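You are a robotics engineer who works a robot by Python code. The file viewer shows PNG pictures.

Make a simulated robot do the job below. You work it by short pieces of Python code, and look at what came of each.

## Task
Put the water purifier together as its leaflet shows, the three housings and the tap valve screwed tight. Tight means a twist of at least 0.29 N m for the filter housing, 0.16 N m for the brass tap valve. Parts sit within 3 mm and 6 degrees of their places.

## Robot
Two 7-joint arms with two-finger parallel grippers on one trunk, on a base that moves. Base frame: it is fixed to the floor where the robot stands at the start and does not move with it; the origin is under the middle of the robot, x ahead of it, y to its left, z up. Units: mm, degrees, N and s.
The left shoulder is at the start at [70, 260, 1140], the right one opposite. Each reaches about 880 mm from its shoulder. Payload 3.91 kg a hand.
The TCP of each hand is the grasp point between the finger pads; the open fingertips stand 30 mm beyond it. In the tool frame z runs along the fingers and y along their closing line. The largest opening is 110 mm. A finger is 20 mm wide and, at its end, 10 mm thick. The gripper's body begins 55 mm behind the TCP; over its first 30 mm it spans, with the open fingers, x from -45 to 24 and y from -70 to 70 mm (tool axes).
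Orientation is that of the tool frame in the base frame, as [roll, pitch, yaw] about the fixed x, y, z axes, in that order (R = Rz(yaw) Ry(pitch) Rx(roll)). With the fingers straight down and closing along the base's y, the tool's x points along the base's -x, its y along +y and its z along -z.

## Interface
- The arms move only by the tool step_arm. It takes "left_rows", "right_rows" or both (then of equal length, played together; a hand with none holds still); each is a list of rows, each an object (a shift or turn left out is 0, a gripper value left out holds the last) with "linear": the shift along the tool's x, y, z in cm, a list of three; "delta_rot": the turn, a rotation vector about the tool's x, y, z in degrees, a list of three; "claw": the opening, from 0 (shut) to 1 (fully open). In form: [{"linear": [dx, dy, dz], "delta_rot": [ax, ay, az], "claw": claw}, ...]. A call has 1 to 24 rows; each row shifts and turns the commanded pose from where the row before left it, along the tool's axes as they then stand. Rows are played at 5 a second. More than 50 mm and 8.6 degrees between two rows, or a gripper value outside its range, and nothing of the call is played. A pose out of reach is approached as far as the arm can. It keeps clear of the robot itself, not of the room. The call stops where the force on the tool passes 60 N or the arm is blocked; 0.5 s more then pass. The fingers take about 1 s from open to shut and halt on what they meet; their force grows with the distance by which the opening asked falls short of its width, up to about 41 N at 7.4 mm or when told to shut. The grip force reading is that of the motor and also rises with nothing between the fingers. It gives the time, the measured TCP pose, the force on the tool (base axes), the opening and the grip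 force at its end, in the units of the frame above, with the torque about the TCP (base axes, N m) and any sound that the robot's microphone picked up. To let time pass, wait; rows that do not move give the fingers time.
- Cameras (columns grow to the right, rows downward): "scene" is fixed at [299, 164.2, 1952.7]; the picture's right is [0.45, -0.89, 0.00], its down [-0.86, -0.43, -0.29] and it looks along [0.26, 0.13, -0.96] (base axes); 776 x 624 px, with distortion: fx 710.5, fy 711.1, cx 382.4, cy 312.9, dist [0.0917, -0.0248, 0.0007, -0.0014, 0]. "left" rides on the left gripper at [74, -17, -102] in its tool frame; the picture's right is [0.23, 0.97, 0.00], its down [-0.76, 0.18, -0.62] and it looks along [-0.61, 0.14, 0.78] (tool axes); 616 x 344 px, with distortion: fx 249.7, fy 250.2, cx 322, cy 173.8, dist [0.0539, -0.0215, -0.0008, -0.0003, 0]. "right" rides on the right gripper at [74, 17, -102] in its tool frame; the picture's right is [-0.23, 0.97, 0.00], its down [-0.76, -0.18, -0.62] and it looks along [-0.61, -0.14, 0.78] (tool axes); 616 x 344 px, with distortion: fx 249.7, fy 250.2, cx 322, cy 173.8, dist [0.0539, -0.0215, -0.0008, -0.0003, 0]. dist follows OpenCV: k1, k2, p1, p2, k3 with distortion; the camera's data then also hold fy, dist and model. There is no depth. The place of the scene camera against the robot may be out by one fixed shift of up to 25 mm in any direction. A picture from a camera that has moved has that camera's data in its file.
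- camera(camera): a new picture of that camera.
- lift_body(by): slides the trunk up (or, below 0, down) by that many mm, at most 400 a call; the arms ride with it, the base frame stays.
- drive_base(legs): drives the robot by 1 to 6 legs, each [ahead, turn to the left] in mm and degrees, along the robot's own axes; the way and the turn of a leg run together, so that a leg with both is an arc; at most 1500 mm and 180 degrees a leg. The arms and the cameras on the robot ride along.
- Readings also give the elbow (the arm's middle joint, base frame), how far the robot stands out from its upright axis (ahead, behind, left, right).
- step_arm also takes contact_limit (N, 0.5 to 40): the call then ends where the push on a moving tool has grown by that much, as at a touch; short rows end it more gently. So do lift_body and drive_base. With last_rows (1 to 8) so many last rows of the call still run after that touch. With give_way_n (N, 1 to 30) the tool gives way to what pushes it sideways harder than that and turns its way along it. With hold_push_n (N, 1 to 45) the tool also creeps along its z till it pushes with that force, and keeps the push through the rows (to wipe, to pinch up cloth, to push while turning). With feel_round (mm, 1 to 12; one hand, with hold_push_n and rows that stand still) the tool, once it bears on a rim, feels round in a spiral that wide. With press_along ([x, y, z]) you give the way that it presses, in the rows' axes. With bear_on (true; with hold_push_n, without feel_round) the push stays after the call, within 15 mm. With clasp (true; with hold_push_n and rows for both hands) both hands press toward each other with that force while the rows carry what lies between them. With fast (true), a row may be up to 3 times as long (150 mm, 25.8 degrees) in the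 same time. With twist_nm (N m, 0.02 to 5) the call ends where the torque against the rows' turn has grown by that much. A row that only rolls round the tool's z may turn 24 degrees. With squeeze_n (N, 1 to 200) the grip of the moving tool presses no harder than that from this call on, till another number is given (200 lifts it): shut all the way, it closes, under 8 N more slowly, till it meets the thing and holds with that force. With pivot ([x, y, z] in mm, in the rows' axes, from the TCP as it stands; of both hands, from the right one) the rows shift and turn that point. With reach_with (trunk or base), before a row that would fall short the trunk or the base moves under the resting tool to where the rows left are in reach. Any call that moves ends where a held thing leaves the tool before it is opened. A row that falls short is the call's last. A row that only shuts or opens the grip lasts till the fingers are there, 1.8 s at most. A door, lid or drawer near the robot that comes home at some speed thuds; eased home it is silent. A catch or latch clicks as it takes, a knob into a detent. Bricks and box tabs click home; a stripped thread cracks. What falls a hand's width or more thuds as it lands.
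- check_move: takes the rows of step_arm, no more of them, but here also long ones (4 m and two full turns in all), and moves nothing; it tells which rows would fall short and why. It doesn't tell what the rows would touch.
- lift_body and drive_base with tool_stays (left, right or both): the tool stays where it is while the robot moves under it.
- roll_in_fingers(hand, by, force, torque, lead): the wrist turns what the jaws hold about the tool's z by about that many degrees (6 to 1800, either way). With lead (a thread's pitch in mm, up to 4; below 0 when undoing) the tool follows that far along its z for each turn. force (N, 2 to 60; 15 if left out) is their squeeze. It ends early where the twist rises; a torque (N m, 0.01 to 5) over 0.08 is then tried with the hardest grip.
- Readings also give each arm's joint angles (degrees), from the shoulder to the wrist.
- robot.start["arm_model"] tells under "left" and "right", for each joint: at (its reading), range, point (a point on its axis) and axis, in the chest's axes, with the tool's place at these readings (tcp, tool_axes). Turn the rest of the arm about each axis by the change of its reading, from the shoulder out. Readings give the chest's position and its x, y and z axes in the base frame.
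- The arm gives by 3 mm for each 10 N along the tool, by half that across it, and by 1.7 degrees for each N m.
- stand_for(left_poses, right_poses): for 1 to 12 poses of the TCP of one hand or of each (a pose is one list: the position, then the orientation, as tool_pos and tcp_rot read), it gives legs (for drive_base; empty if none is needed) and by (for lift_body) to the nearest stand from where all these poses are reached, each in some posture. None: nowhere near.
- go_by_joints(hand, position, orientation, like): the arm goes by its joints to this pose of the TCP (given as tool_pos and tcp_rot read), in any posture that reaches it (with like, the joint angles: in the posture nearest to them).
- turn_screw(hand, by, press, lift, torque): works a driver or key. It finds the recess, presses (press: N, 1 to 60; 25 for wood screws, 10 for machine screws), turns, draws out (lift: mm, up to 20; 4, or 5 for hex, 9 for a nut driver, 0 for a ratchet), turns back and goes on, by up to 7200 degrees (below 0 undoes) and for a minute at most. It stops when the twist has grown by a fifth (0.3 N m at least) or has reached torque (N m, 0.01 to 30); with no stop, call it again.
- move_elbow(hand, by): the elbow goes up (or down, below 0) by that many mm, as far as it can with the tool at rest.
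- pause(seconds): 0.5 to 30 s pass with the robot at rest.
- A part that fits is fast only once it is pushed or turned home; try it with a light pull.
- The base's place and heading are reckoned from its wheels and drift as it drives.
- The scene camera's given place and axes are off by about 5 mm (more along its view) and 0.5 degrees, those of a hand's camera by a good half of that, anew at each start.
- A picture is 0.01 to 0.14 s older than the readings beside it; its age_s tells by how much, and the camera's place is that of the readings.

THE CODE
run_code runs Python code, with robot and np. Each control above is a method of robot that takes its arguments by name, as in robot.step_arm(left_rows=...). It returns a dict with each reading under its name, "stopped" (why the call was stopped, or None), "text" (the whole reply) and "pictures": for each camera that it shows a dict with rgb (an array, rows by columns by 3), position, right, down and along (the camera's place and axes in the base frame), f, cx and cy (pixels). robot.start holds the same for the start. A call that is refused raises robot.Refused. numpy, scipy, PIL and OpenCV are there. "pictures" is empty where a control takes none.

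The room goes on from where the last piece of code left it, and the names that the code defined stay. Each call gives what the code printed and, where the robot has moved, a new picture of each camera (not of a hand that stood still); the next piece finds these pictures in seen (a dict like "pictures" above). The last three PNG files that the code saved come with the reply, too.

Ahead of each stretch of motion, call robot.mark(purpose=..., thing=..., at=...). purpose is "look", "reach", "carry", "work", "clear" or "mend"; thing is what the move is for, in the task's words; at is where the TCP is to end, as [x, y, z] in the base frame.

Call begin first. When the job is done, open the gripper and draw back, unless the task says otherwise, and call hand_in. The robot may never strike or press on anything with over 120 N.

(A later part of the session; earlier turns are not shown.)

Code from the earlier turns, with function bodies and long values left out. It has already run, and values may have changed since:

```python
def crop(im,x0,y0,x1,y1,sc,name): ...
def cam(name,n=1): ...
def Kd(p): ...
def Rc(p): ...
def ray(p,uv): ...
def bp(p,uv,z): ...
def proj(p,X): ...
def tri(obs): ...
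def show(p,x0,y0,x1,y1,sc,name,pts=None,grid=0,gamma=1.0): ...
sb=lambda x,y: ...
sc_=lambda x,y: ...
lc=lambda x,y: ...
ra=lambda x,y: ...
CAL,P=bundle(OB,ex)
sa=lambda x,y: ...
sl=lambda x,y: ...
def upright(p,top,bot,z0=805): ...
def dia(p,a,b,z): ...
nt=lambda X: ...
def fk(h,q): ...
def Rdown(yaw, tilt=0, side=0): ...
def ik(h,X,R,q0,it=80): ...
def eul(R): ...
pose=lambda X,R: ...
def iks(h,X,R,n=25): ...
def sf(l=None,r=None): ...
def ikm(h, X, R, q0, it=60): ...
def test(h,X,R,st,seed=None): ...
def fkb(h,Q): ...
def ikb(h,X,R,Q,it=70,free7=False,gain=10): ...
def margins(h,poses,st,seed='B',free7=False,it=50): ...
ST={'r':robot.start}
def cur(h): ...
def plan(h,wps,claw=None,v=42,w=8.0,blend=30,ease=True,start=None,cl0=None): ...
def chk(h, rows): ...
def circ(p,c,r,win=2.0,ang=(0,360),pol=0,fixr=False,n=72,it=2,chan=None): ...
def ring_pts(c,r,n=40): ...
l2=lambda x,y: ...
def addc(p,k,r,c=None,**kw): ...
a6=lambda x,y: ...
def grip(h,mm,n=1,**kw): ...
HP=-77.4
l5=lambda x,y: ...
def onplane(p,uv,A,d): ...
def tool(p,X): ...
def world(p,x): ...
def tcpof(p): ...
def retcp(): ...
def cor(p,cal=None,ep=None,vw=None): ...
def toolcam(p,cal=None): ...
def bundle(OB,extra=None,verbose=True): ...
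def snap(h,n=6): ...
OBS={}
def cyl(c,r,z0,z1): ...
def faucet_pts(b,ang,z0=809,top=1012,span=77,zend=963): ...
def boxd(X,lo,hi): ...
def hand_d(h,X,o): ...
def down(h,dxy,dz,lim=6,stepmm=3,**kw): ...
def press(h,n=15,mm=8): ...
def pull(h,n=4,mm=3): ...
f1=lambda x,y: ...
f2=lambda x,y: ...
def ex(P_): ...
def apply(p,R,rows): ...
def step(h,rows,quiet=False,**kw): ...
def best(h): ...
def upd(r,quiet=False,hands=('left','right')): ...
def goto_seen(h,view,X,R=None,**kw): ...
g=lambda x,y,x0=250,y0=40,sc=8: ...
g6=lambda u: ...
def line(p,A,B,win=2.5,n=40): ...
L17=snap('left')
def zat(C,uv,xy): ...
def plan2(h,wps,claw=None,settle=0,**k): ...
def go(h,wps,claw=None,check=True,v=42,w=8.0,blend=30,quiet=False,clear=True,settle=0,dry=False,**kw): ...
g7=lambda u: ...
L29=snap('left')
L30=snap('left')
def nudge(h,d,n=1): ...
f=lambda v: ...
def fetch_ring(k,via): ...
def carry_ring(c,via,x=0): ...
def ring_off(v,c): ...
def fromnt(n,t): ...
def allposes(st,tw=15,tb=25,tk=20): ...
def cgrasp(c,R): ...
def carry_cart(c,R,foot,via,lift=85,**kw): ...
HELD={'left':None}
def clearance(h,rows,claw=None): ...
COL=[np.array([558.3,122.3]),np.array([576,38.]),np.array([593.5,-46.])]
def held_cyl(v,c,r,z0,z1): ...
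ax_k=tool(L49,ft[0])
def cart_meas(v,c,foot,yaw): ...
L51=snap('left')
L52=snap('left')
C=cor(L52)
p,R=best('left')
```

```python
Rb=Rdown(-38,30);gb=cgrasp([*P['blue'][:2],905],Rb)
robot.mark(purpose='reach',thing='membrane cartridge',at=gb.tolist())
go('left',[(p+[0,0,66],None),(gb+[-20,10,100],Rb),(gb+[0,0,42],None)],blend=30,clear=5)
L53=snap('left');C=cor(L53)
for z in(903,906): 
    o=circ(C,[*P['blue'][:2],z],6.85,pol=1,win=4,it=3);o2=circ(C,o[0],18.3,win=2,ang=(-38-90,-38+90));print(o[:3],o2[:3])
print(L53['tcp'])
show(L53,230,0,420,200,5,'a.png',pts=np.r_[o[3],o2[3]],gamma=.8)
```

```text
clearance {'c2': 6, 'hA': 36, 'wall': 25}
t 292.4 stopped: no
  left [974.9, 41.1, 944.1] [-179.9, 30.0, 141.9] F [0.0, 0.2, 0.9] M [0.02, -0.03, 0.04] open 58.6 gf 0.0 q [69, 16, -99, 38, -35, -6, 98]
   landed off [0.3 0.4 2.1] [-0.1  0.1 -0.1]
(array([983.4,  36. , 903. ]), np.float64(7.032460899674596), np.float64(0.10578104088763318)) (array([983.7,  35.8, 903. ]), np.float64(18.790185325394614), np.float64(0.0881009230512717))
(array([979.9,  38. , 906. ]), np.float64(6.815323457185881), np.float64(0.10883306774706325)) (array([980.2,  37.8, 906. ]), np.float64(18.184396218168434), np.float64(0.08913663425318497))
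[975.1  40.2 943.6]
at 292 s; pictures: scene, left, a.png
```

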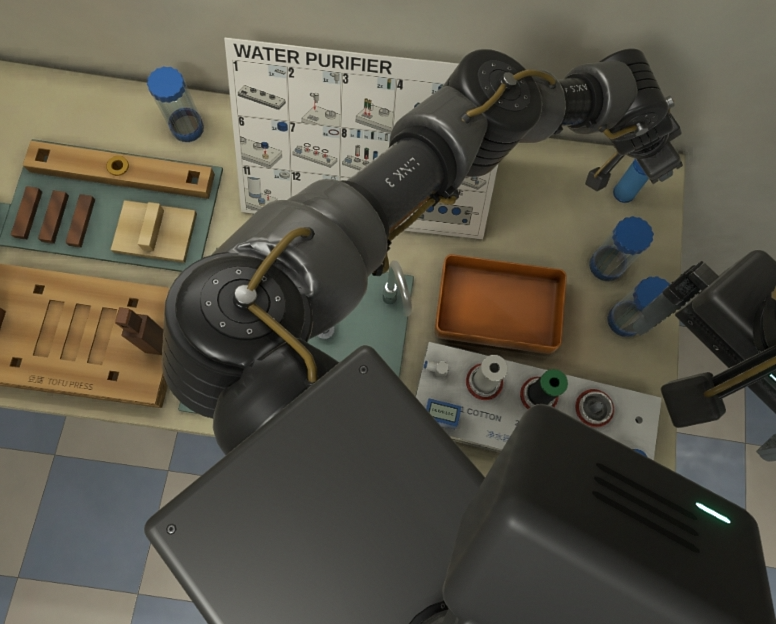

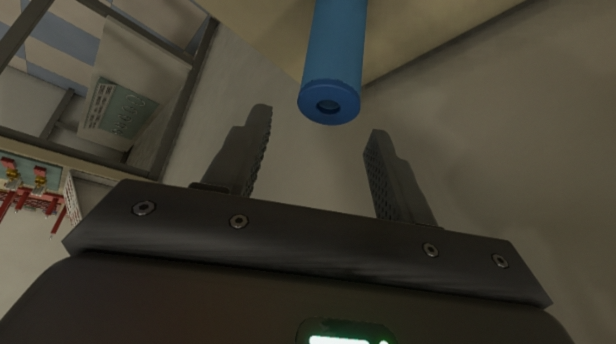

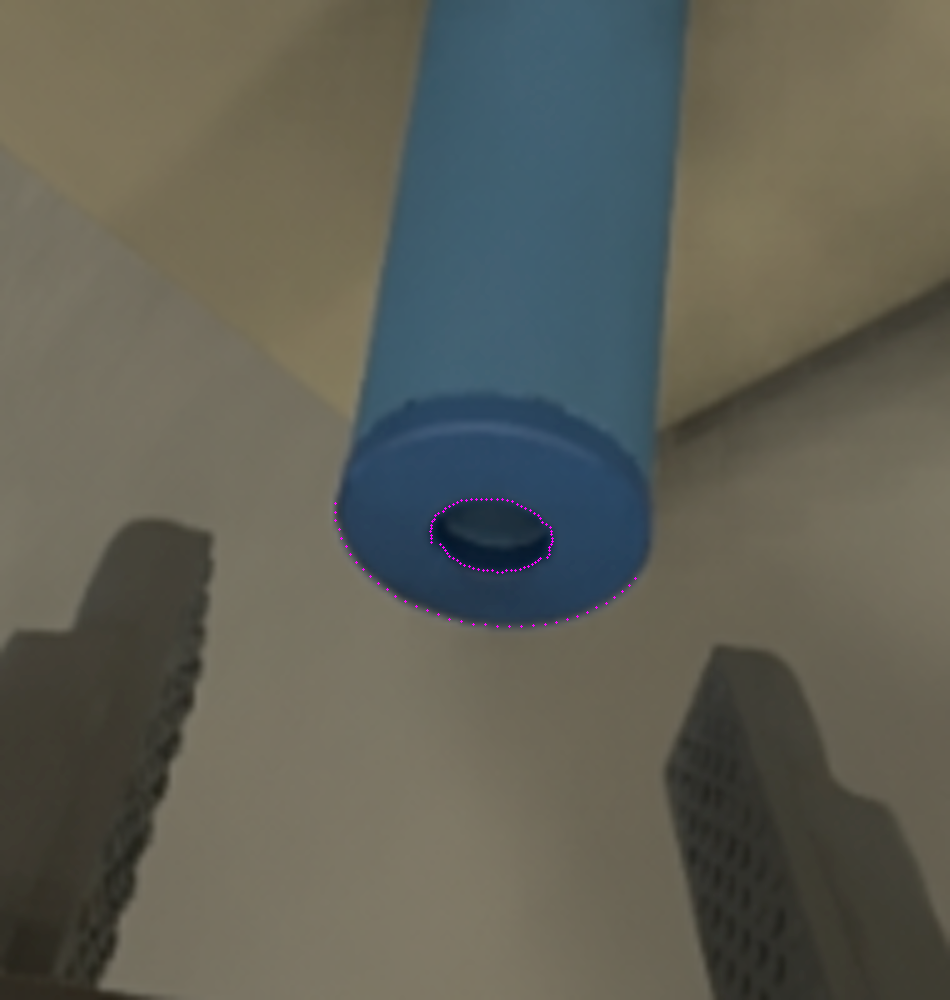

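```python
gb=cgrasp([981,37.3,905],Rb)
goto_seen('left',L53,gb,Rb,v=25)
grip('left',0,squeeze_n=30)
L54=snap('left');C=cor(L54);print(L54['tcp'])
for z in(903,905,907):
    o=circ(C,[981,37.3,z],6.85,pol=1,win=4,it=3);o2=circ(C,o[0],18.3,win=2,ang=(-38-80,-38+80));print(o[:2],o2[:2])
ft=circ(C,[981,37.3,800],18.3,win=3,ang=[(142-85,142-35),(142+35,142+85)],it=3,fixr=True);print(ft[:3])
show(L54,260,0,390,200,5,'a.png',pts=ft[3],gamma=.8)
```

```text
clearance {'wall': 26, 'hA': 18}
t 293.6 stopped: no
  left [973.8, 41.0, 898.3] [-179.9, 29.9, 141.9] F [0.2, -0.2, -0.1] M [-0.01, -0.02, -0.02] open 58.6 gf 0.1 q [64, 6, -102, 17, -31, 5, 93]
   landed off [-0.9 -1.5 -0.9] [-0.   0.1 -0.1]
t 295.4 stopped: no
  left [974.0, 41.5, 898.6] [-179.9, 29.9, 141.9] F [0.1, 0.1, 1.5] M [0.02, 0.0, 0.01] open 36.4 gf 24.2 q [64, 7, -102, 17, -31, 4, 93]
[974.2  41.2 898.6]
(array([982.7,  34.7, 903. ]), np.float64(6.958736805466635)) (array([983.8,  34.1, 903. ]), np.float64(18.48016818231826))
(array([978.3,  37.3, 905. ]), np.float64(6.685502421203228)) (array([979.4,  36.8, 905. ]), np.float64(17.678030913009597))
(array([973.9,  39.9, 907. ]), np.float64(6.45400094333711)) (array([974.8,  39.5, 907. ]), np.float64(16.96003574369887))
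(array([980.9,  35.9, 800. ]), 18.3, np.float64(0.1951404719291503))
at 295 s; pictures: scene, left, a.png
```

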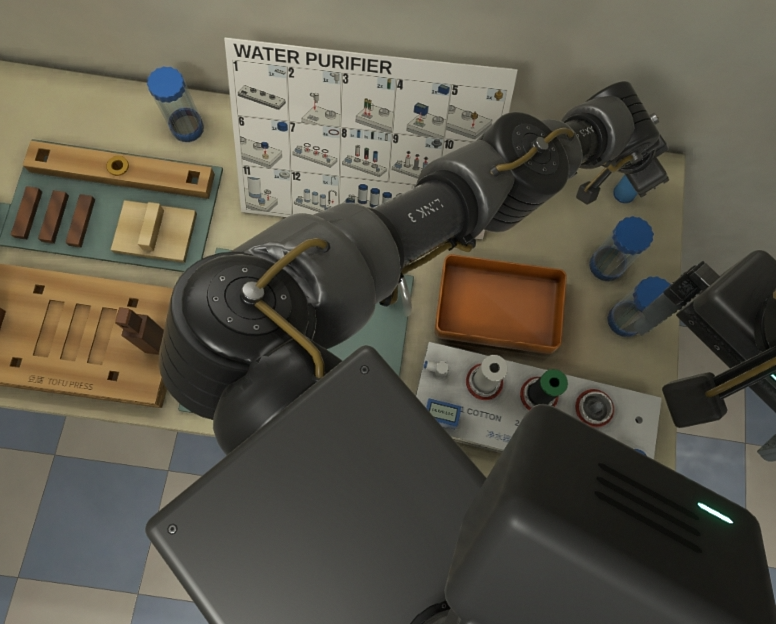

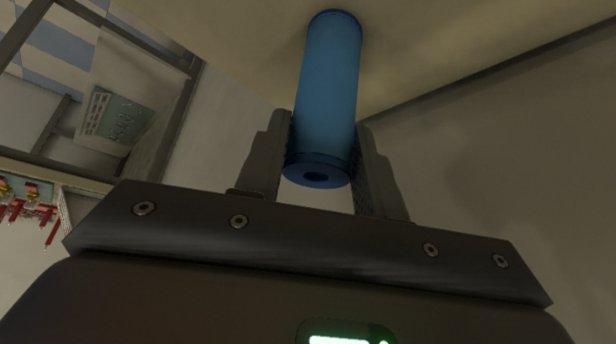

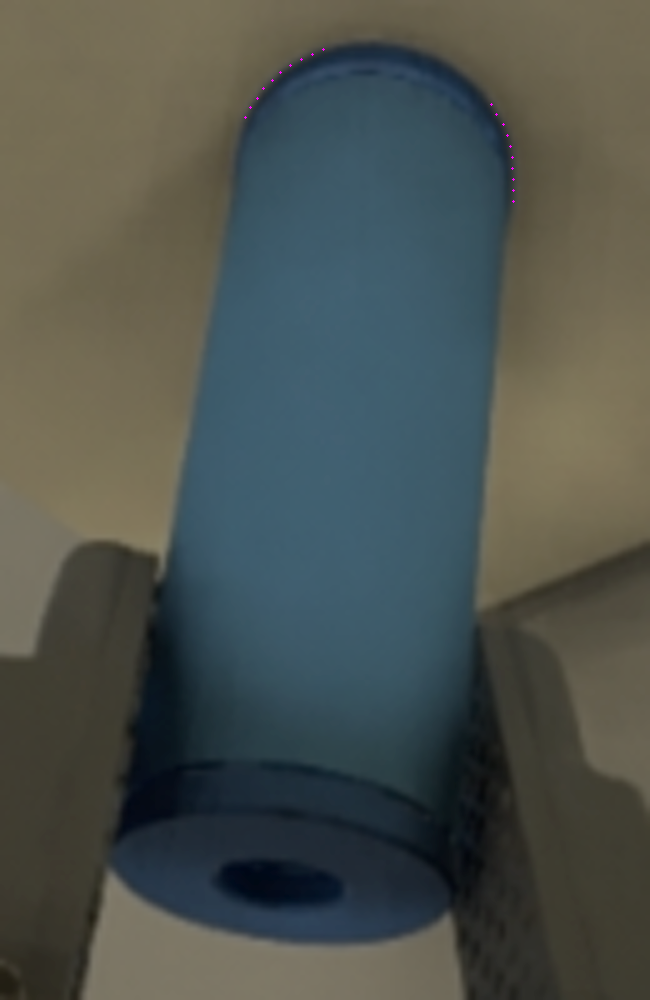

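```python
ft=circ(C,[981.7,35.4,799],18.3,win=2,ang=(142-65,142+65),it=3,fixr=True);print(ft[:3])
ax_b=tool(L54,ft[0]);HELD['left']=held_cyl(L54,ft[0],19,799,904)
p,R=best('left');Rp=Rdown(-50,30);X=np.array([*COL[2],879.])-Rp@ax_b
W=[(p+[0,0,95],None),([855,120,998],None),([700,60,1000],Rdown(-45,30)),(X+[0,0,25],Rp),(X,None)]
robot.mark(purpose='carry',thing='membrane cartridge',at=(X-[0,0,40]).tolist())
go('left',W+[(X-[0,0,40],None)],blend=45,dry=True)
go('left',W,blend=45)
L55=snap('left');print(L55['tcp'],world(L55,ax_b))
C=cor(L55)
show(L55,160,0,460,170,5,'a.png',pts=proj(C,np.r_[ring_pts([*COL[2],843.2],29),ring_pts([*COL[2],856.3],20.55),ring_pts([542,-122.5,873],15),ring_pts([607.7,-113.3,839.2],5.4,12),[P['c_fr'],P['c_rr'],P['c_fl']]]))
```

```text
(array([981.7,  35.4, 799. ]), 18.3, np.float64(0.10561576649444326))
16 every row is in reach
clearance {'hA': 20, 'wall': 27, 'c2': 23}
clearance {'hA': 20, 'wall': 27}
t 299.0 stopped: no
  left [587.3, -38.7, 975.6] [179.8, 29.9, 130.1] F [-0.3, -0.7, -0.5] M [0.05, -0.02, 0.02] open 36.4 gf 24.4 q [64, 9, -102, 109, -70, -58, 155]
   landed off [ 0.2  0.1 -2.9] [ 0.2 -0.1  0.2]
[587.8 -39.3 975.2] [594.4 -46.2 875.6]
at 299 s; pictures: scene, left, a.png
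```

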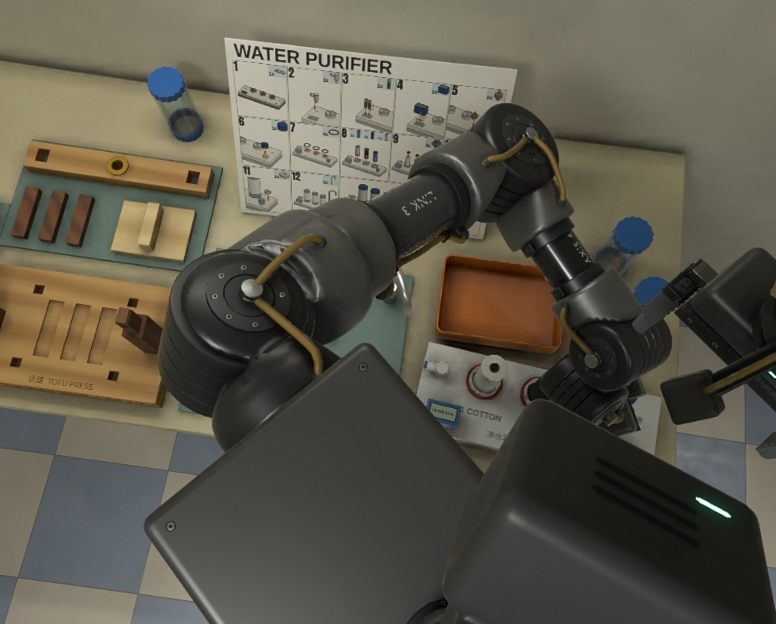

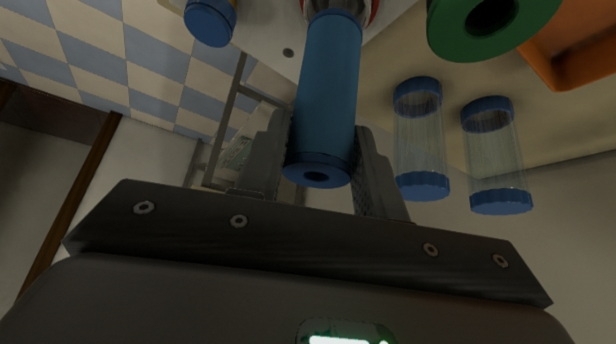

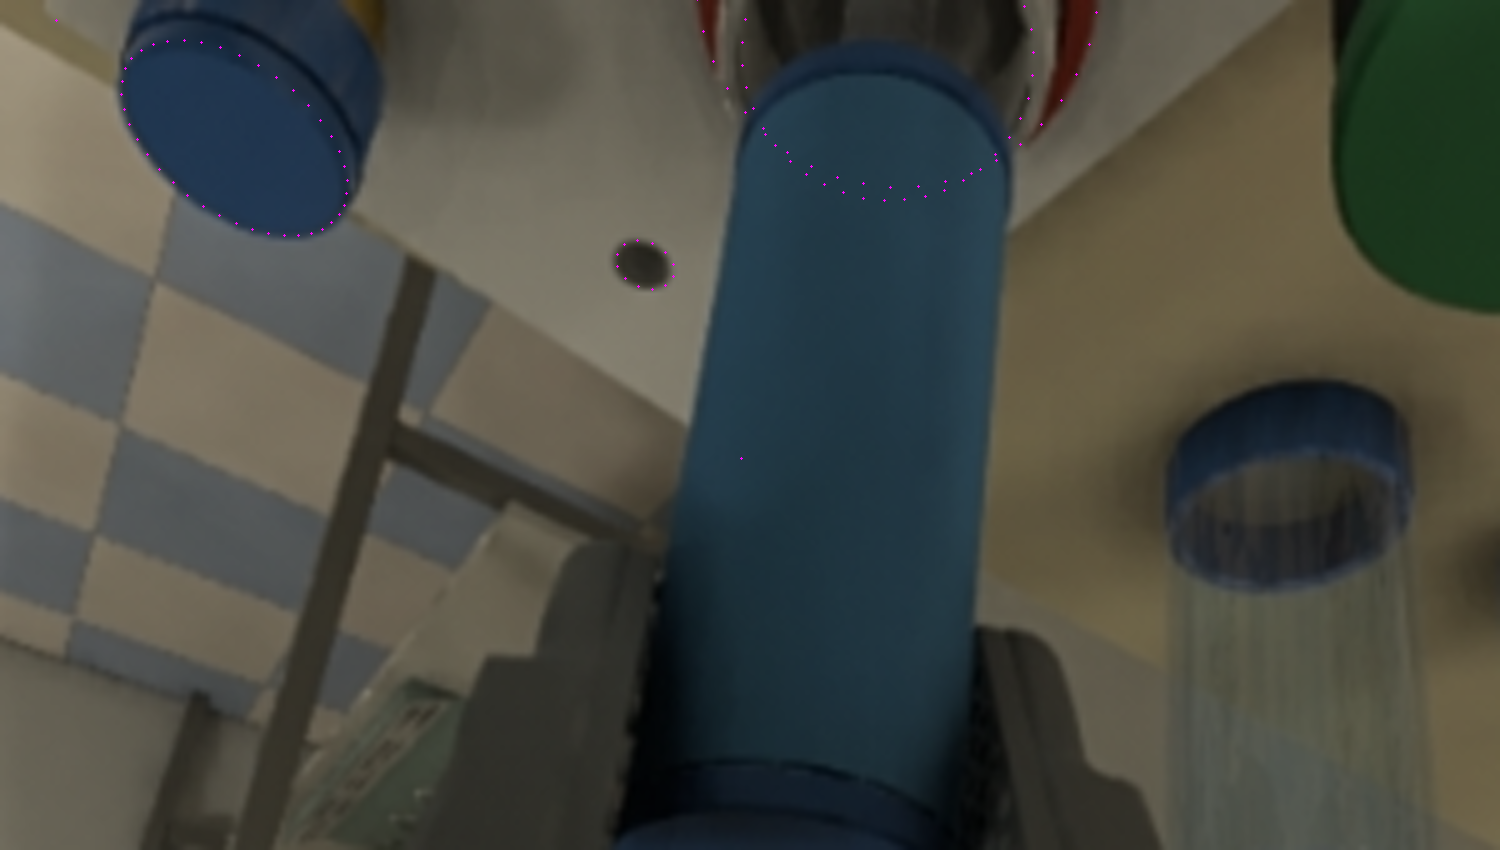

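```python
hf=circ(C,[607.7,-113.3,839.2],5.4,pol=1,win=2)[0];cc=hf+[-14.4,67.3,0]
ft=circ(C,world(L55,ax_b),18.3,win=2,ang=(130-65,130+65),fixr=True,it=3)[0];print(cc,ft,cc-ft)
assert np.linalg.norm((cc-ft)[:2])<3.5
robot.mark(purpose='work',thing='membrane cartridge',at=[586,-38,939])
r=down('left',(cc-ft)[:2]*.85,45,lim=8)
L56=snap('left');print(L56['tcp'],world(L56,ax_b))
```

```text
[593.  -46.6 839.2] [594.  -46.2 875.6] [ -1.   -0.4 -36.4]
t 302.7 stopped: stopped in row 16 (left hand): the force on the tool changed by as much as was asked; the commanded pose now lies on the row's line, as far along as the tool got
  left [587.3, -39.1, 939.3] [179.9, 29.9, 130.2] F [0.6, 0.1, 0.3] M [0.05, 0.01, 0.04] open 36.4 gf 24.2 q [61, 10, -105, 104, -56, -59, 142]
[587.5 -39.2 939.2] [594.  -46.2 839.7]
at 303 s; pictures: scene, left
```

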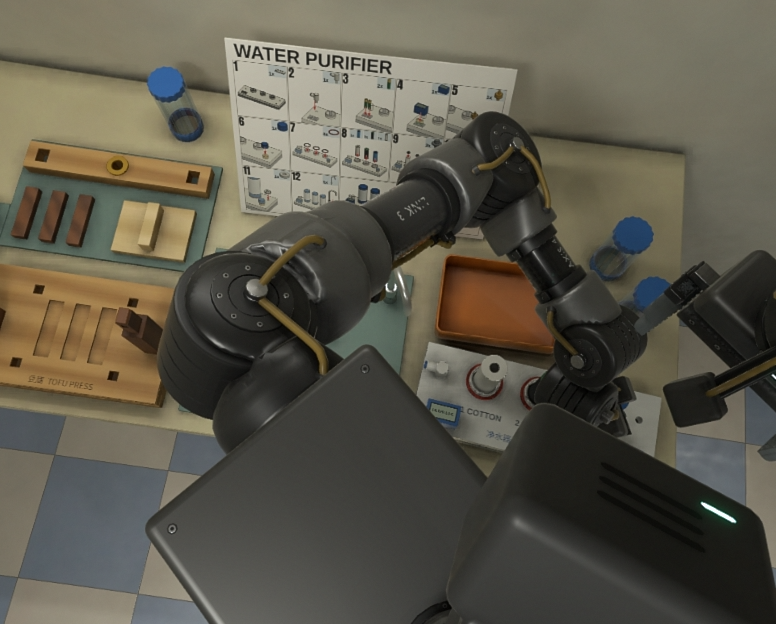

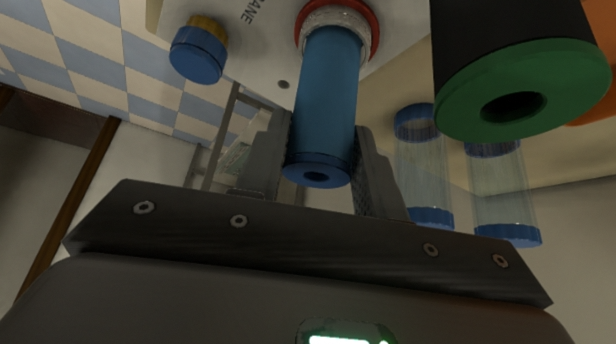

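```python
HELD['left']=None;OBS['c3']=cyl(COL[2],19,840,945)
robot.mark(purpose='clear',thing='membrane cartridge',at=[587,-39,1005])
grip('left',56,quiet=True)
p,R=best('left');k=P['cap3']
Wf=[(p+[0,0,68],Rdown(-60,20)),([500,60,1000],Rdown(-75,5)),([455,200,950],Rdown(-75)),([460,340,915],Rdown(-72)),([k[0],k[1],905],None),([k[0],k[1],878],None)]
Wb=[(p+[0,0,68],Rdown(-60,20)),([720,200,1000],Rdown(-72,5)),([680,385,995],Rdown(-72)),([k[0],k[1],940],None),([k[0],k[1],878],None)]
go('left',Wf,blend=40,dry=True);go('left',Wb,blend=40,dry=True)
```

```text
16 every row is in reach
clearance {'c2': 27, 'c3': 7, 'c1': 17, 'faucet': 15}
19 every row is in reach
clearance {'c2': 29, 'c3': 7, 'faucet': 18}
at 303 s; pictures: scene, left
```

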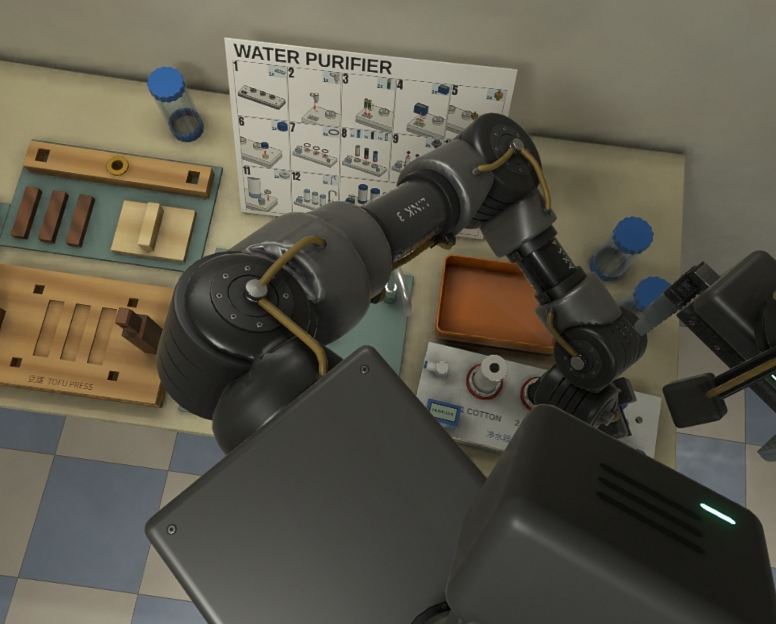

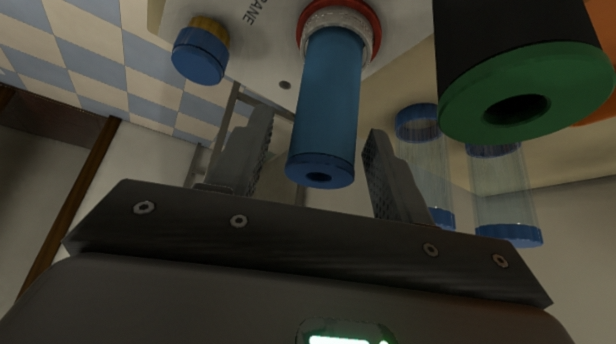

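```python
def go(h,wps,claw=None,claw_at=0,check=True,v=42,w=8.0,blend=30,quiet=False,clear=True,dry=False,**kw):
    rows=plan2(h,wps,None,0,v=v,w=w,blend=blend)
    if claw is not None: rows[min(claw_at,len(rows)-1)]['claw']=claw/110
    if check:
        t=chk(h,rows)
        if dry: print(len(rows),t)
        elif not t.startswith('every row'): raise RuntimeError(t)
    if clear:
        d=clearance(h,rows,claw if claw_at==0 else None);print('clearance',d)
        if not dry and d and min(d.values())<(8 if clear is True else clear): raise RuntimeError('too near')
    if dry: return
    return step(h,rows,quiet=quiet,**kw)
robot.mark(purpose='reach',thing='end cap',at=[k[0],k[1],858])
Wf[0]=(p+[0,0,72],Rdown(-58,22));Wf[1]=([500,60,1008],Rdown(-75,5))
go('left',Wf,blend=36,claw=32,claw_at=5,clear=5)
L57=snap('left');C=cor(L57);print(L57['tcp'])
show(L57,260,50,390,170,8,'a.png',grid=10,gamma=.8)
```

```text
clearance {'c2': 29, 'c3': 7, 'c1': 20, 'faucet': 15}
t 307.2 stopped: no
  left [525.2, 387.8, 879.0] [180.0, 0.0, 108.2] F [-0.2, -0.1, 0.7] M [0.02, 0.0, 0.02] open 32.3 gf 0.1 q [49, 64, -120, 123, -32, -46, 80]
   landed off [-0.2 -0.4  1. ] [-0.  -0.   0.2]
[524.9 387.3 878.8]
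at 307 s; pictures: scene, left, a.png
```

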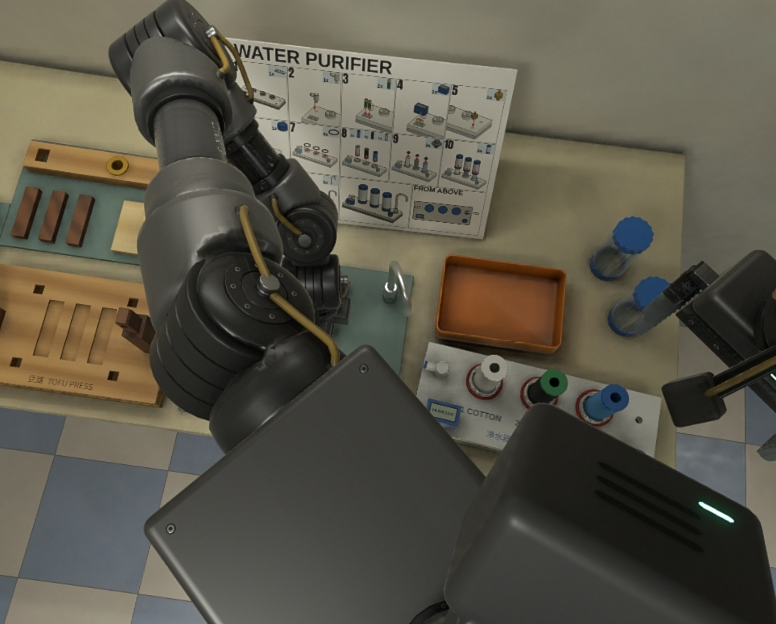

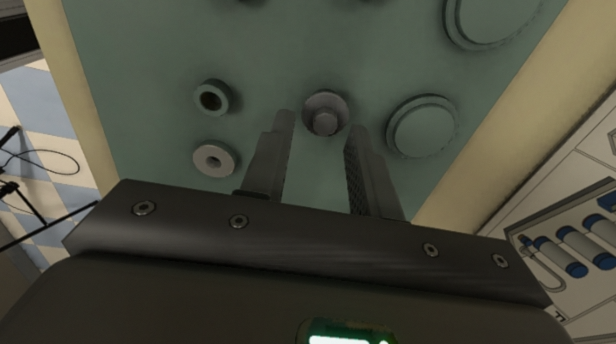

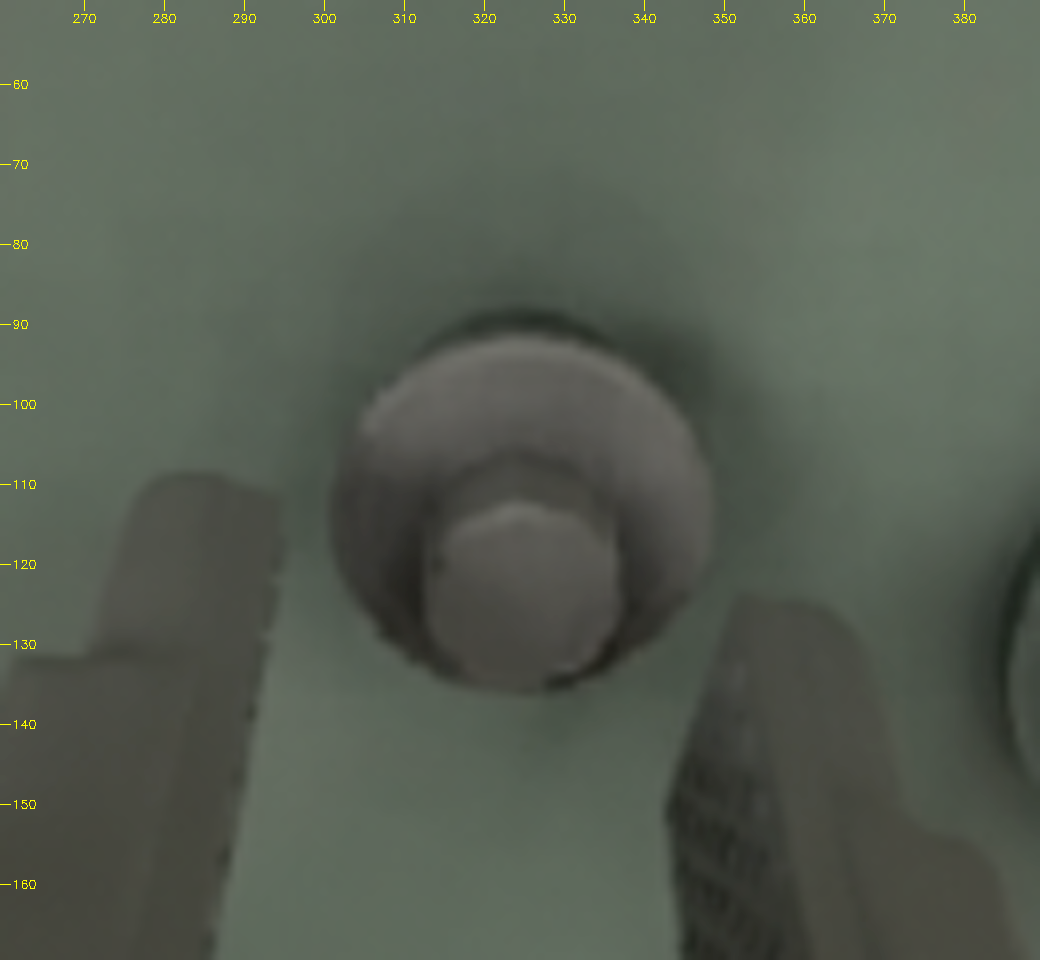

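```python
g8=lambda u:g(*u,260,50,8)
top=bp(C,g8((521,598)),838);print('top',top)
for v in(L57,L29,L17,L30):
    Cx=cor(v);a=np.degrees(np.arctan2(*(top-Cx['position'])[1::-1]))
    print([(z,)+tuple(np.round(np.r_[o[0][:2],o[1]],1).tolist()) for z in(822,825,828) for o in[circ(Cx,[top[0],top[1],z],15.3,win=2.5,ang=[(a-120,a-50),(a+50,a+120)],chan=[1,-.7,0],pol=-1)]])
d=(C['position']-top)[:2];d/=np.linalg.norm(d)
print('stud foot',zat(C,g8((521,453)),top[:2]+d*7.3),'flange low edge',zat(C,g8((525,333)),top[:2]+d*15.3))
show(L30,135,60,235,160,9,'a.png',gamma=.7)
```

```text
top [527.5 388.2 838. ]
[(822, 528.5, 387.6, 16.1), (825, 527.3, 387.6, 16.8), (828, 526.6, 388.8, 16.4)]
[(822, 524.6, 385.3, 16.5), (825, 525.2, 387.0, 16.1), (828, 526.0, 388.9, 15.9)]
[(822, 529.0, 387.9, 16.5), (825, 527.2, 388.5, 16.2), (828, 525.3, 389.0, 15.9)]
[(822, 524.8, 385.6, 16.5), (825, 525.6, 387.7, 16.1), (828, 526.4, 389.8, 15.7)]
stud foot 827.0657999107025 flange low edge 822.2523513784892
at 307 s; pictures: a.png
```

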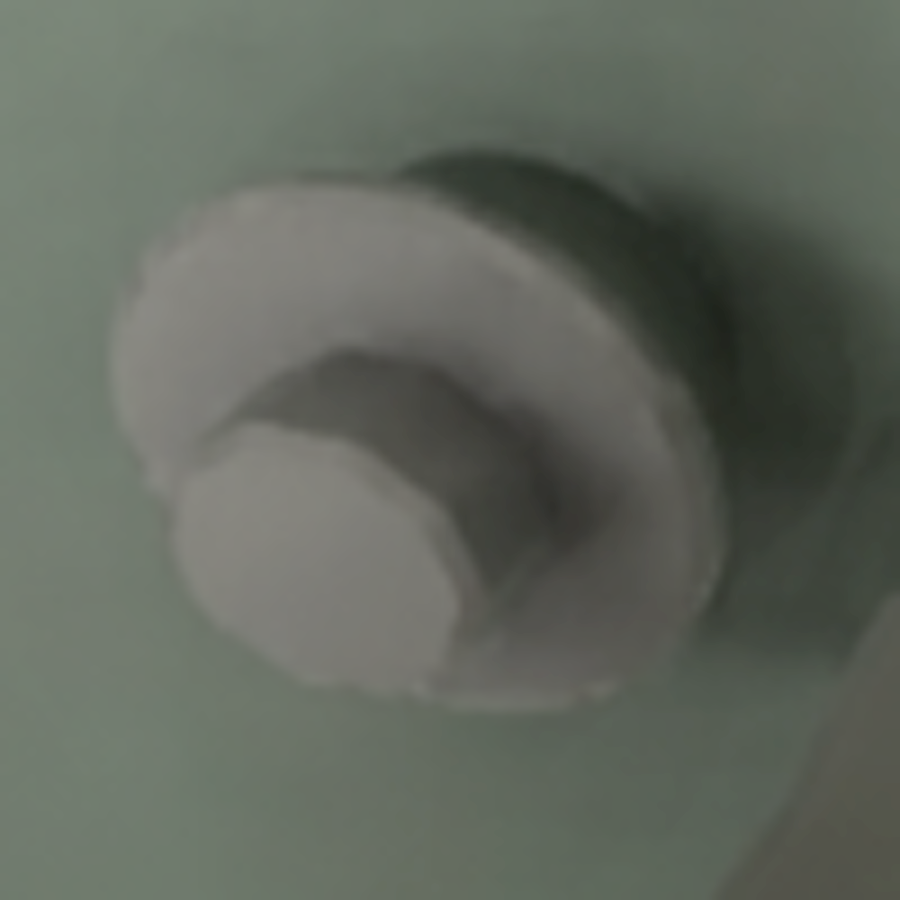

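```python
goto_seen('left',L57,[527.2,388.2,859.8],Rdown(-72),v=20)
grip('left',0,squeeze_n=25)
L58=snap('left');print(L58['tcp'])
assert 11<ST['r']['left_opening']<17
HELD['left']=np.concatenate([ring_pts([0,0,34],16,12),ring_pts([0,0,50],7,8)])
def carry_cap(c,via,dry=False):
    p,R=best('left')
    robot.mark(purpose='carry',thing='end cap',at=[c[0],c[1],980])
    go('left',[(p+[0,0,60],None)]+via+[([c[0],c[1],1035],Rdown(HP)),([c[0],c[1],1012],None)],blend=36,dry=dry)
via=[([460,340,930],Rdown(-74)),([455,210,975],Rdown(-77)),([490,150,1028],None)]
carry_cap(COL[0],via,dry=True)
show(L58,260,70,390,190,7,'a.png',grid=10,gamma=.8)
```

```text
clearance {'faucet': 28}
t 308.0 stopped: no
  left [527.4, 389.4, 858.0] [180.0, 0.0, 108.2] F [-0.1, 0.6, 0.7] M [0.0, 0.01, -0.02] open 32.3 gf 0.1 q [47, 62, -119, 119, -29, -45, 77]
   landed off [-0.2  0.4 -1.3] [ 0.  -0.   0.2]
t 309.2 stopped: no
  left [526.9, 389.9, 858.4] [180.0, 0.0, 108.2] F [0.3, -0.1, 0.4] M [0.02, -0.01, -0.01] open 14.6 gf 21.0 q [47, 62, -119, 119, -29, -45, 77]
[527.7 389.1 858.4]
12 every row is in reach
clearance {'faucet': 22, 'held-c1': 18, 'c1': 36}
at 309 s; pictures: scene, left, a.png
```

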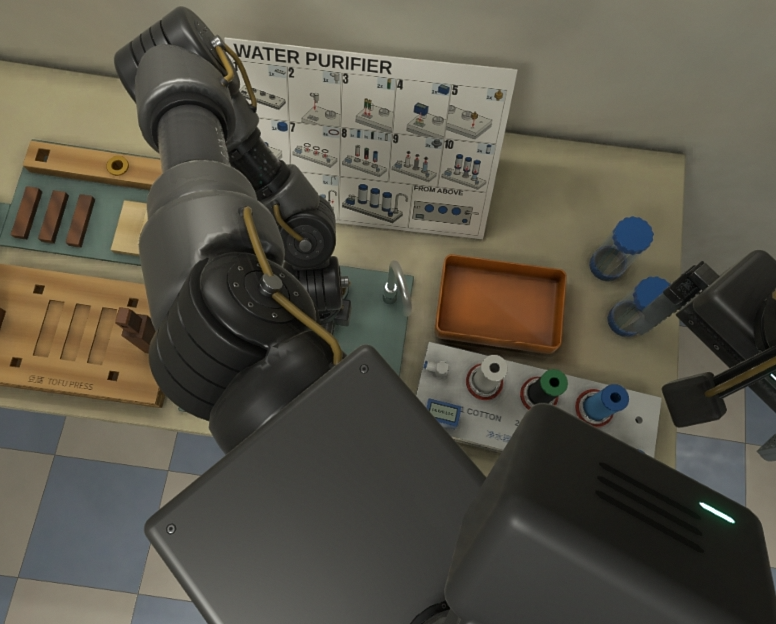

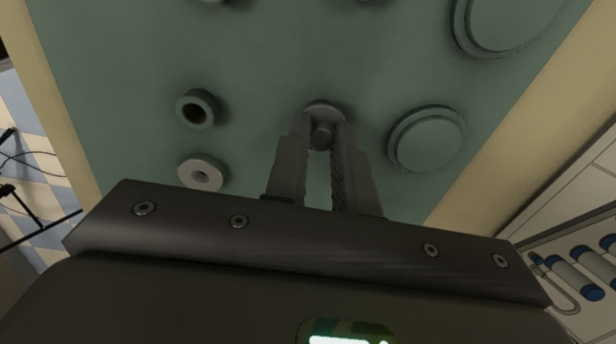

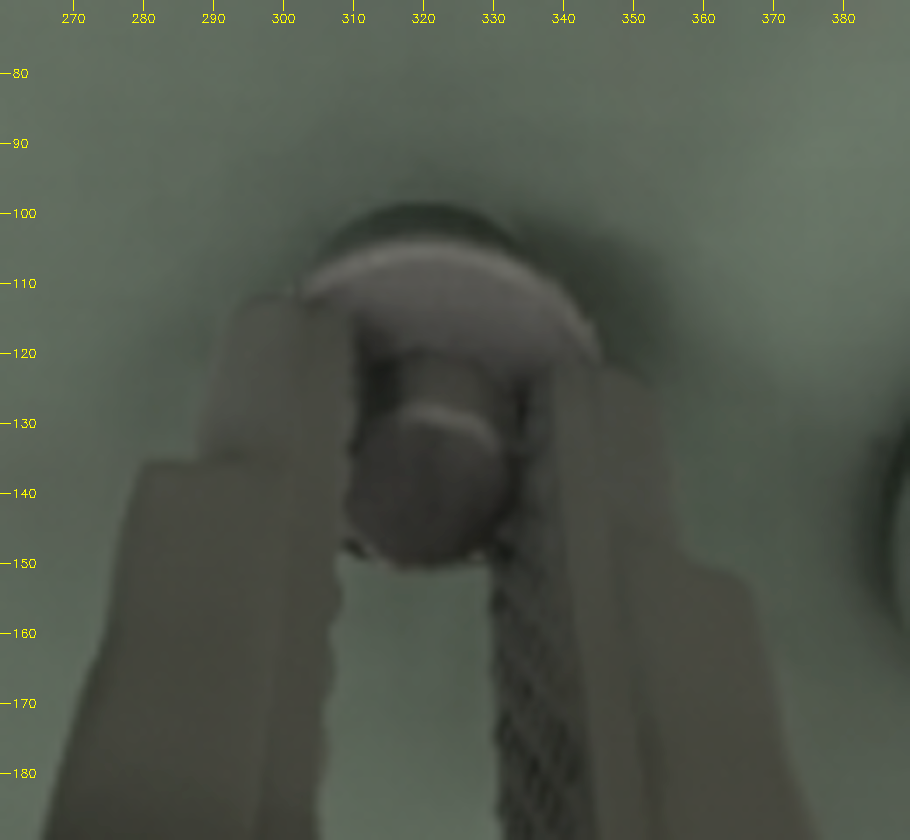

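```python
carry_cap(COL[0],via)
L59=snap('left');print(L59['tcp'])
def cap_meas(v,c,vg):
    C=cor(v);T=toolcam(v);zt=vg['tcp'][2]-838
    fl=circ(T,[0,0,zt+13],16,win=2.5,ang=(-40,40),fixr=True,it=3)
    a0=HP+180
    b=circ(C,[c[0],c[1],944.5],6.85,pol=1,win=3,ang=(a0-80,a0+80),fixr=True,it=3)
    o=circ(C,b[0],18.3,win=2,ang=[(a0-110,a0-60),(a0+60,a0+110)],fixr=True)
    print('flange',fl[0],round(fl[2],2),'bore',b[0],round(b[2],2),len(b[3]),'outer',o[0],round(o[2],2))
    show(v,275,50,370,160,9,'a.png',pts=np.r_[fl[3],b[3],o[3]],grid=10,gamma=.8)
    return fl[0],b[0]
fl,b=cap_meas(L59,COL[0],L58)
```

```text
clearance {'faucet': 22, 'held-c1': 18, 'c1': 36}
t 312.1 stopped: no
  left [558.4, 121.8, 1011.6] [-179.9, 0.1, 102.4] F [0.9, -0.5, -0.9] M [-0.01, -0.01, -0.01] open 14.6 gf 21.8 q [89, 12, -128, 128, -59, -23, 146]
   landed off [ 0.1 -0.5 -0.4] [-0.1  0.1 -0.2]
[ 558.4  121.6 1011.6]
flange [ 0.9 -0.3 33.4] 0.09 bore [556.8 121.7 944.5] 0.01 30 outer [556.7 120.9 944.5] 0.24
at 312 s; pictures: scene, left, a.png
```

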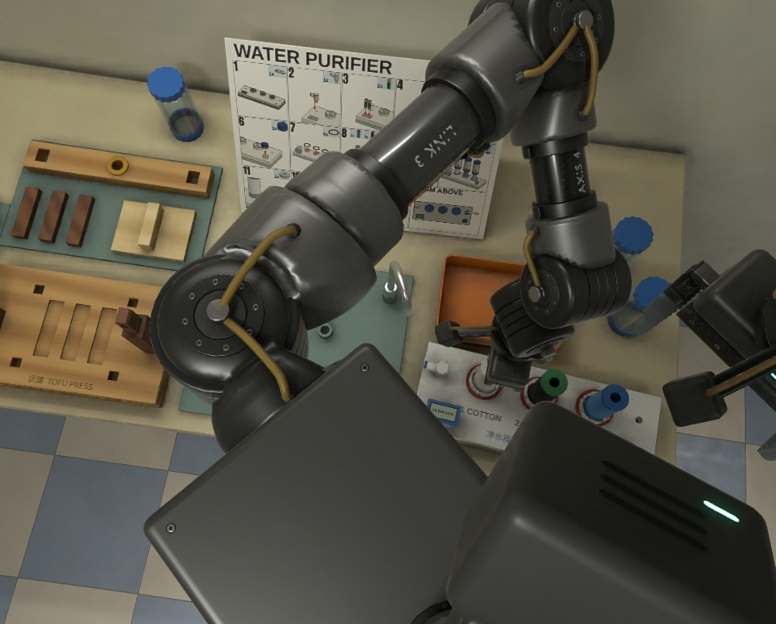

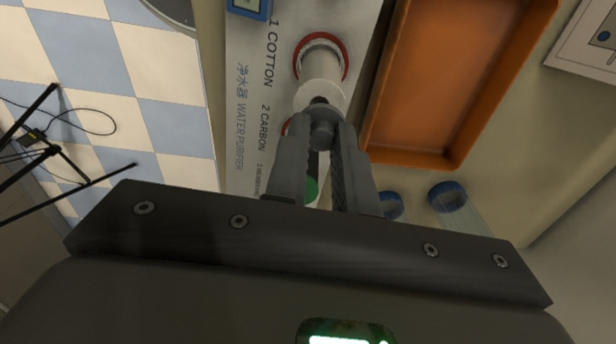

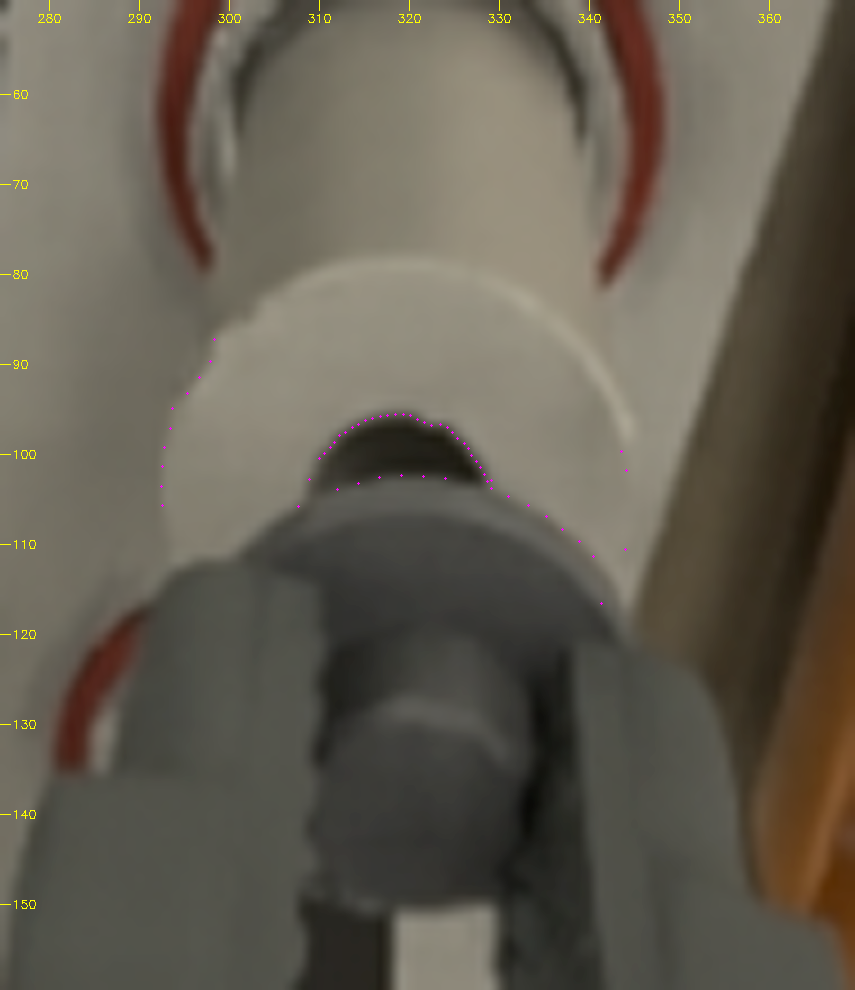

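```python
print(bp(toolcam(L59),[320.5,139.3],20.4))
d=b[:2]-world(L59,[fl[0]-.7,-.1,48])[:2];print(d)
robot.mark(purpose='work',thing='end cap',at=[557,121.6,979])
r=down('left',d*.9,38,lim=6)
```

```text
[ 0.6 -0.  20.4]
[-1.4  0. ]
t 315.5 stopped: stopped in row 14 (left hand): the force on the tool changed by as much as was asked; the commanded pose now lies on the row's line, as far along as the tool got
  left [555.8, 122.1, 980.2] [-179.9, 0.0, 102.4] F [1.1, -0.2, 0.1] M [0.01, -0.02, 0.02] open 14.6 gf 22.0 q [83, 14, -126, 124, -61, -26, 143]
at 315 s; pictures: scene, left
```

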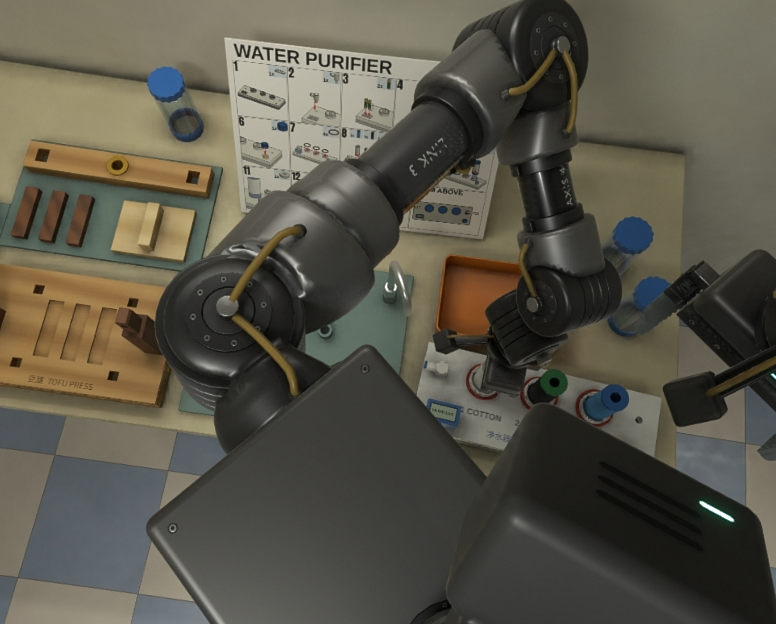

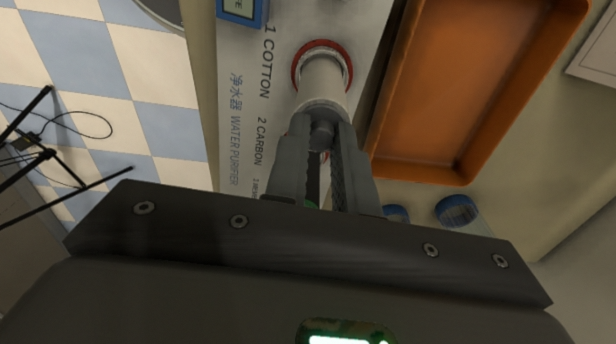

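```python
r=press('left',13)
L60=snap('left');show(L60,275,70,370,160,8,'a.png',grid=10,gamma=.8)
```

```text
t 316.9 stopped: stopped in row 5 (left hand): the force on the tool changed by as much as was asked; the commanded pose now lies on the row's line, as far along as the tool got
  left [556.1, 122.0, 980.1] [-179.9, 0.0, 102.4] F [0.5, 1.3, 0.8] M [0.0, -0.05, -0.01] open 14.6 gf 22.0 q [83, 14, -126, 124, -61, -26, 143]
at 317 s; pictures: scene, a.png
```

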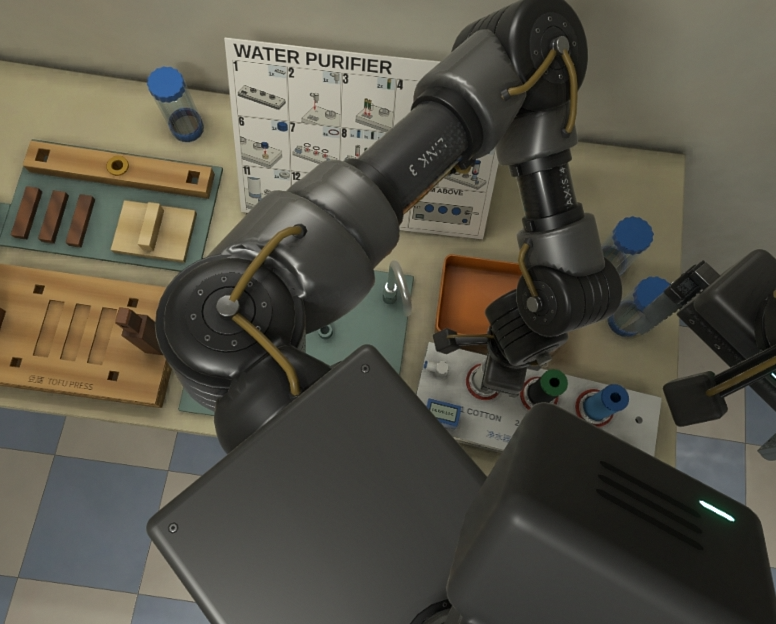

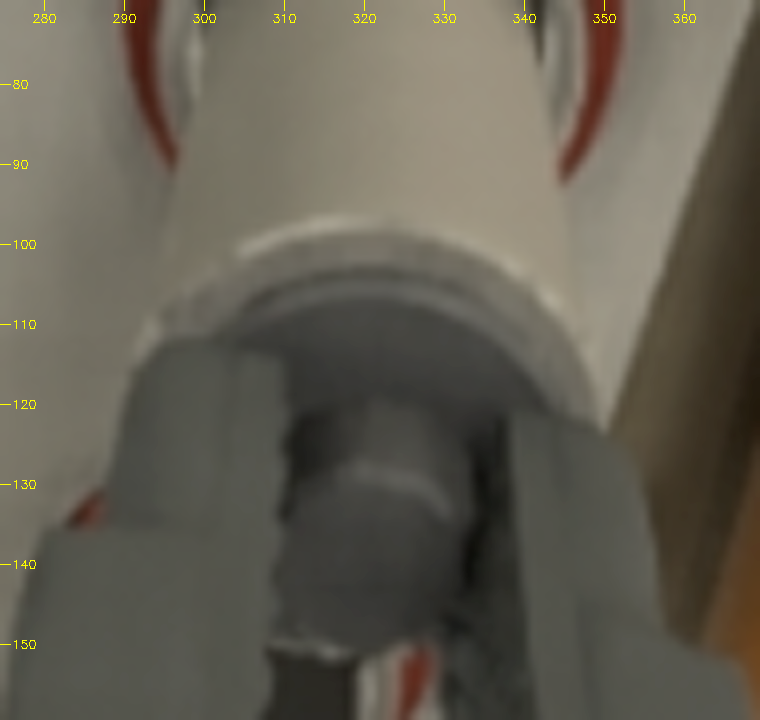

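```python
def fetch_cap(k,yaw,via):
    HELD['left']=None
    robot.mark(purpose='clear',thing='end cap',at=(best('left')[0]+[0,0,35]).tolist())
    grip('left',32,quiet=True);p,R=best('left')
    robot.mark(purpose='reach',thing='end cap',at=[k[0],k[1],859])
    go('left',[(p+[0,0,38],None)]+via+[([k[0],k[1],905],Rdown(yaw)),([k[0],k[1],878],None)],blend=30,clear=4)
    v=snap('left');C=cor(v);a=yaw
    o=circ(C,[k[0],k[1],826.3],16.1,win=3.5,ang=[(a-130,a-50),(a+50,a+130)],chan=[1,-.7,0],pol=-1,it=3);print(o[:3],v['tcp'])
    assert o[2]<.4 and 15.3<o[1]<17
    goto_seen('left',v,[o[0][0],o[0][1],859.8],Rdown(yaw),v=20)
    grip('left',0,squeeze_n=25);assert 12<ST['r']['left_opening']<17
    HELD['left']=np.concatenate([ring_pts([0,0,34],16,12),ring_pts([0,0,50],7,8)])
    return snap('left')
def capped(i): OBS['c%d'%(i+1)]=np.r_[cyl(COL[i],19,840,945),cyl(COL[i],7.5,945,960)]
capped(0)
L61=fetch_cap([501.5,466.5],-72,[([490,150,1015],None),([455,210,970],None),([460,350,925],Rdown(-74))])
via=[([460,350,930],Rdown(-74)),([455,210,975],Rdown(-77)),([490,120,1030],None)]
carry_cap(COL[1],via)
L62=snap('left');print(L62['tcp'])
fl,b=cap_meas(L62,COL[1],L61)
```

```text
clearance {'c1': 7, 'faucet': 23}
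t 320.8 stopped: no
  left [501.7, 467.4, 878.0] [180.0, -0.3, 108.0] F [-0.1, 0.0, 0.4] M [0.01, 0.0, 0.0] open 31.8 gf 0.1 q [40, 76, -120, 122, -15, -42, 59]
   landed off [0.2 0.9 0. ] [0.3 0.1 0. ]
(array([502.8, 466.5, 826.3]), np.float64(16.44550928493475), np.float64(0.39813675653049074)) [501.4 466.2 878.1]
clearance {}
t 321.6 stopped: no
  left [504.1, 466.0, 859.8] [180.0, -0.2, 108.0] F [-0.2, 0.2, -0.6] M [-0.03, -0.02, 0.01] open 31.8 gf 0.0 q [39, 73, -120, 118, -13, -40, 59]
   landed off [ 1.1 -1.1  0.1] [ 0.2  0.1 -0. ]
t 322.8 stopped: no
  left [501.7, 467.8, 859.5] [179.9, 0.2, 108.1] F [-0.7, 0.0, 0.5] M [-0.02, 0.03, 0.02] open 14.6 gf 23.9 q [38, 74, -120, 118, -12, -40, 58]
clearance {'faucet': 24, 'held-c2': 18, 'c2': 37}
t 326.5 stopped: no
  left [573.8, 37.9, 1012.9] [-180.0, -0.2, 102.5] F [0.0, -0.2, 0.8] M [-0.01, 0.03, 0.01] open 14.6 gf 23.6 q [92, 3, -125, 115, -57, -12, 144]
   landed off [-2.2 -0.1  0.9] [ 0.2  0.  -0.1]
[ 573.3   38.1 1011.8]
flange [ 0.9 -0.1 34.7] 0.07 bore [575.3  38.3 944.5] 0.09 27 outer [575.5  38.6 944.5] 0.15
at 327 s; pictures: scene, left, a.png
```

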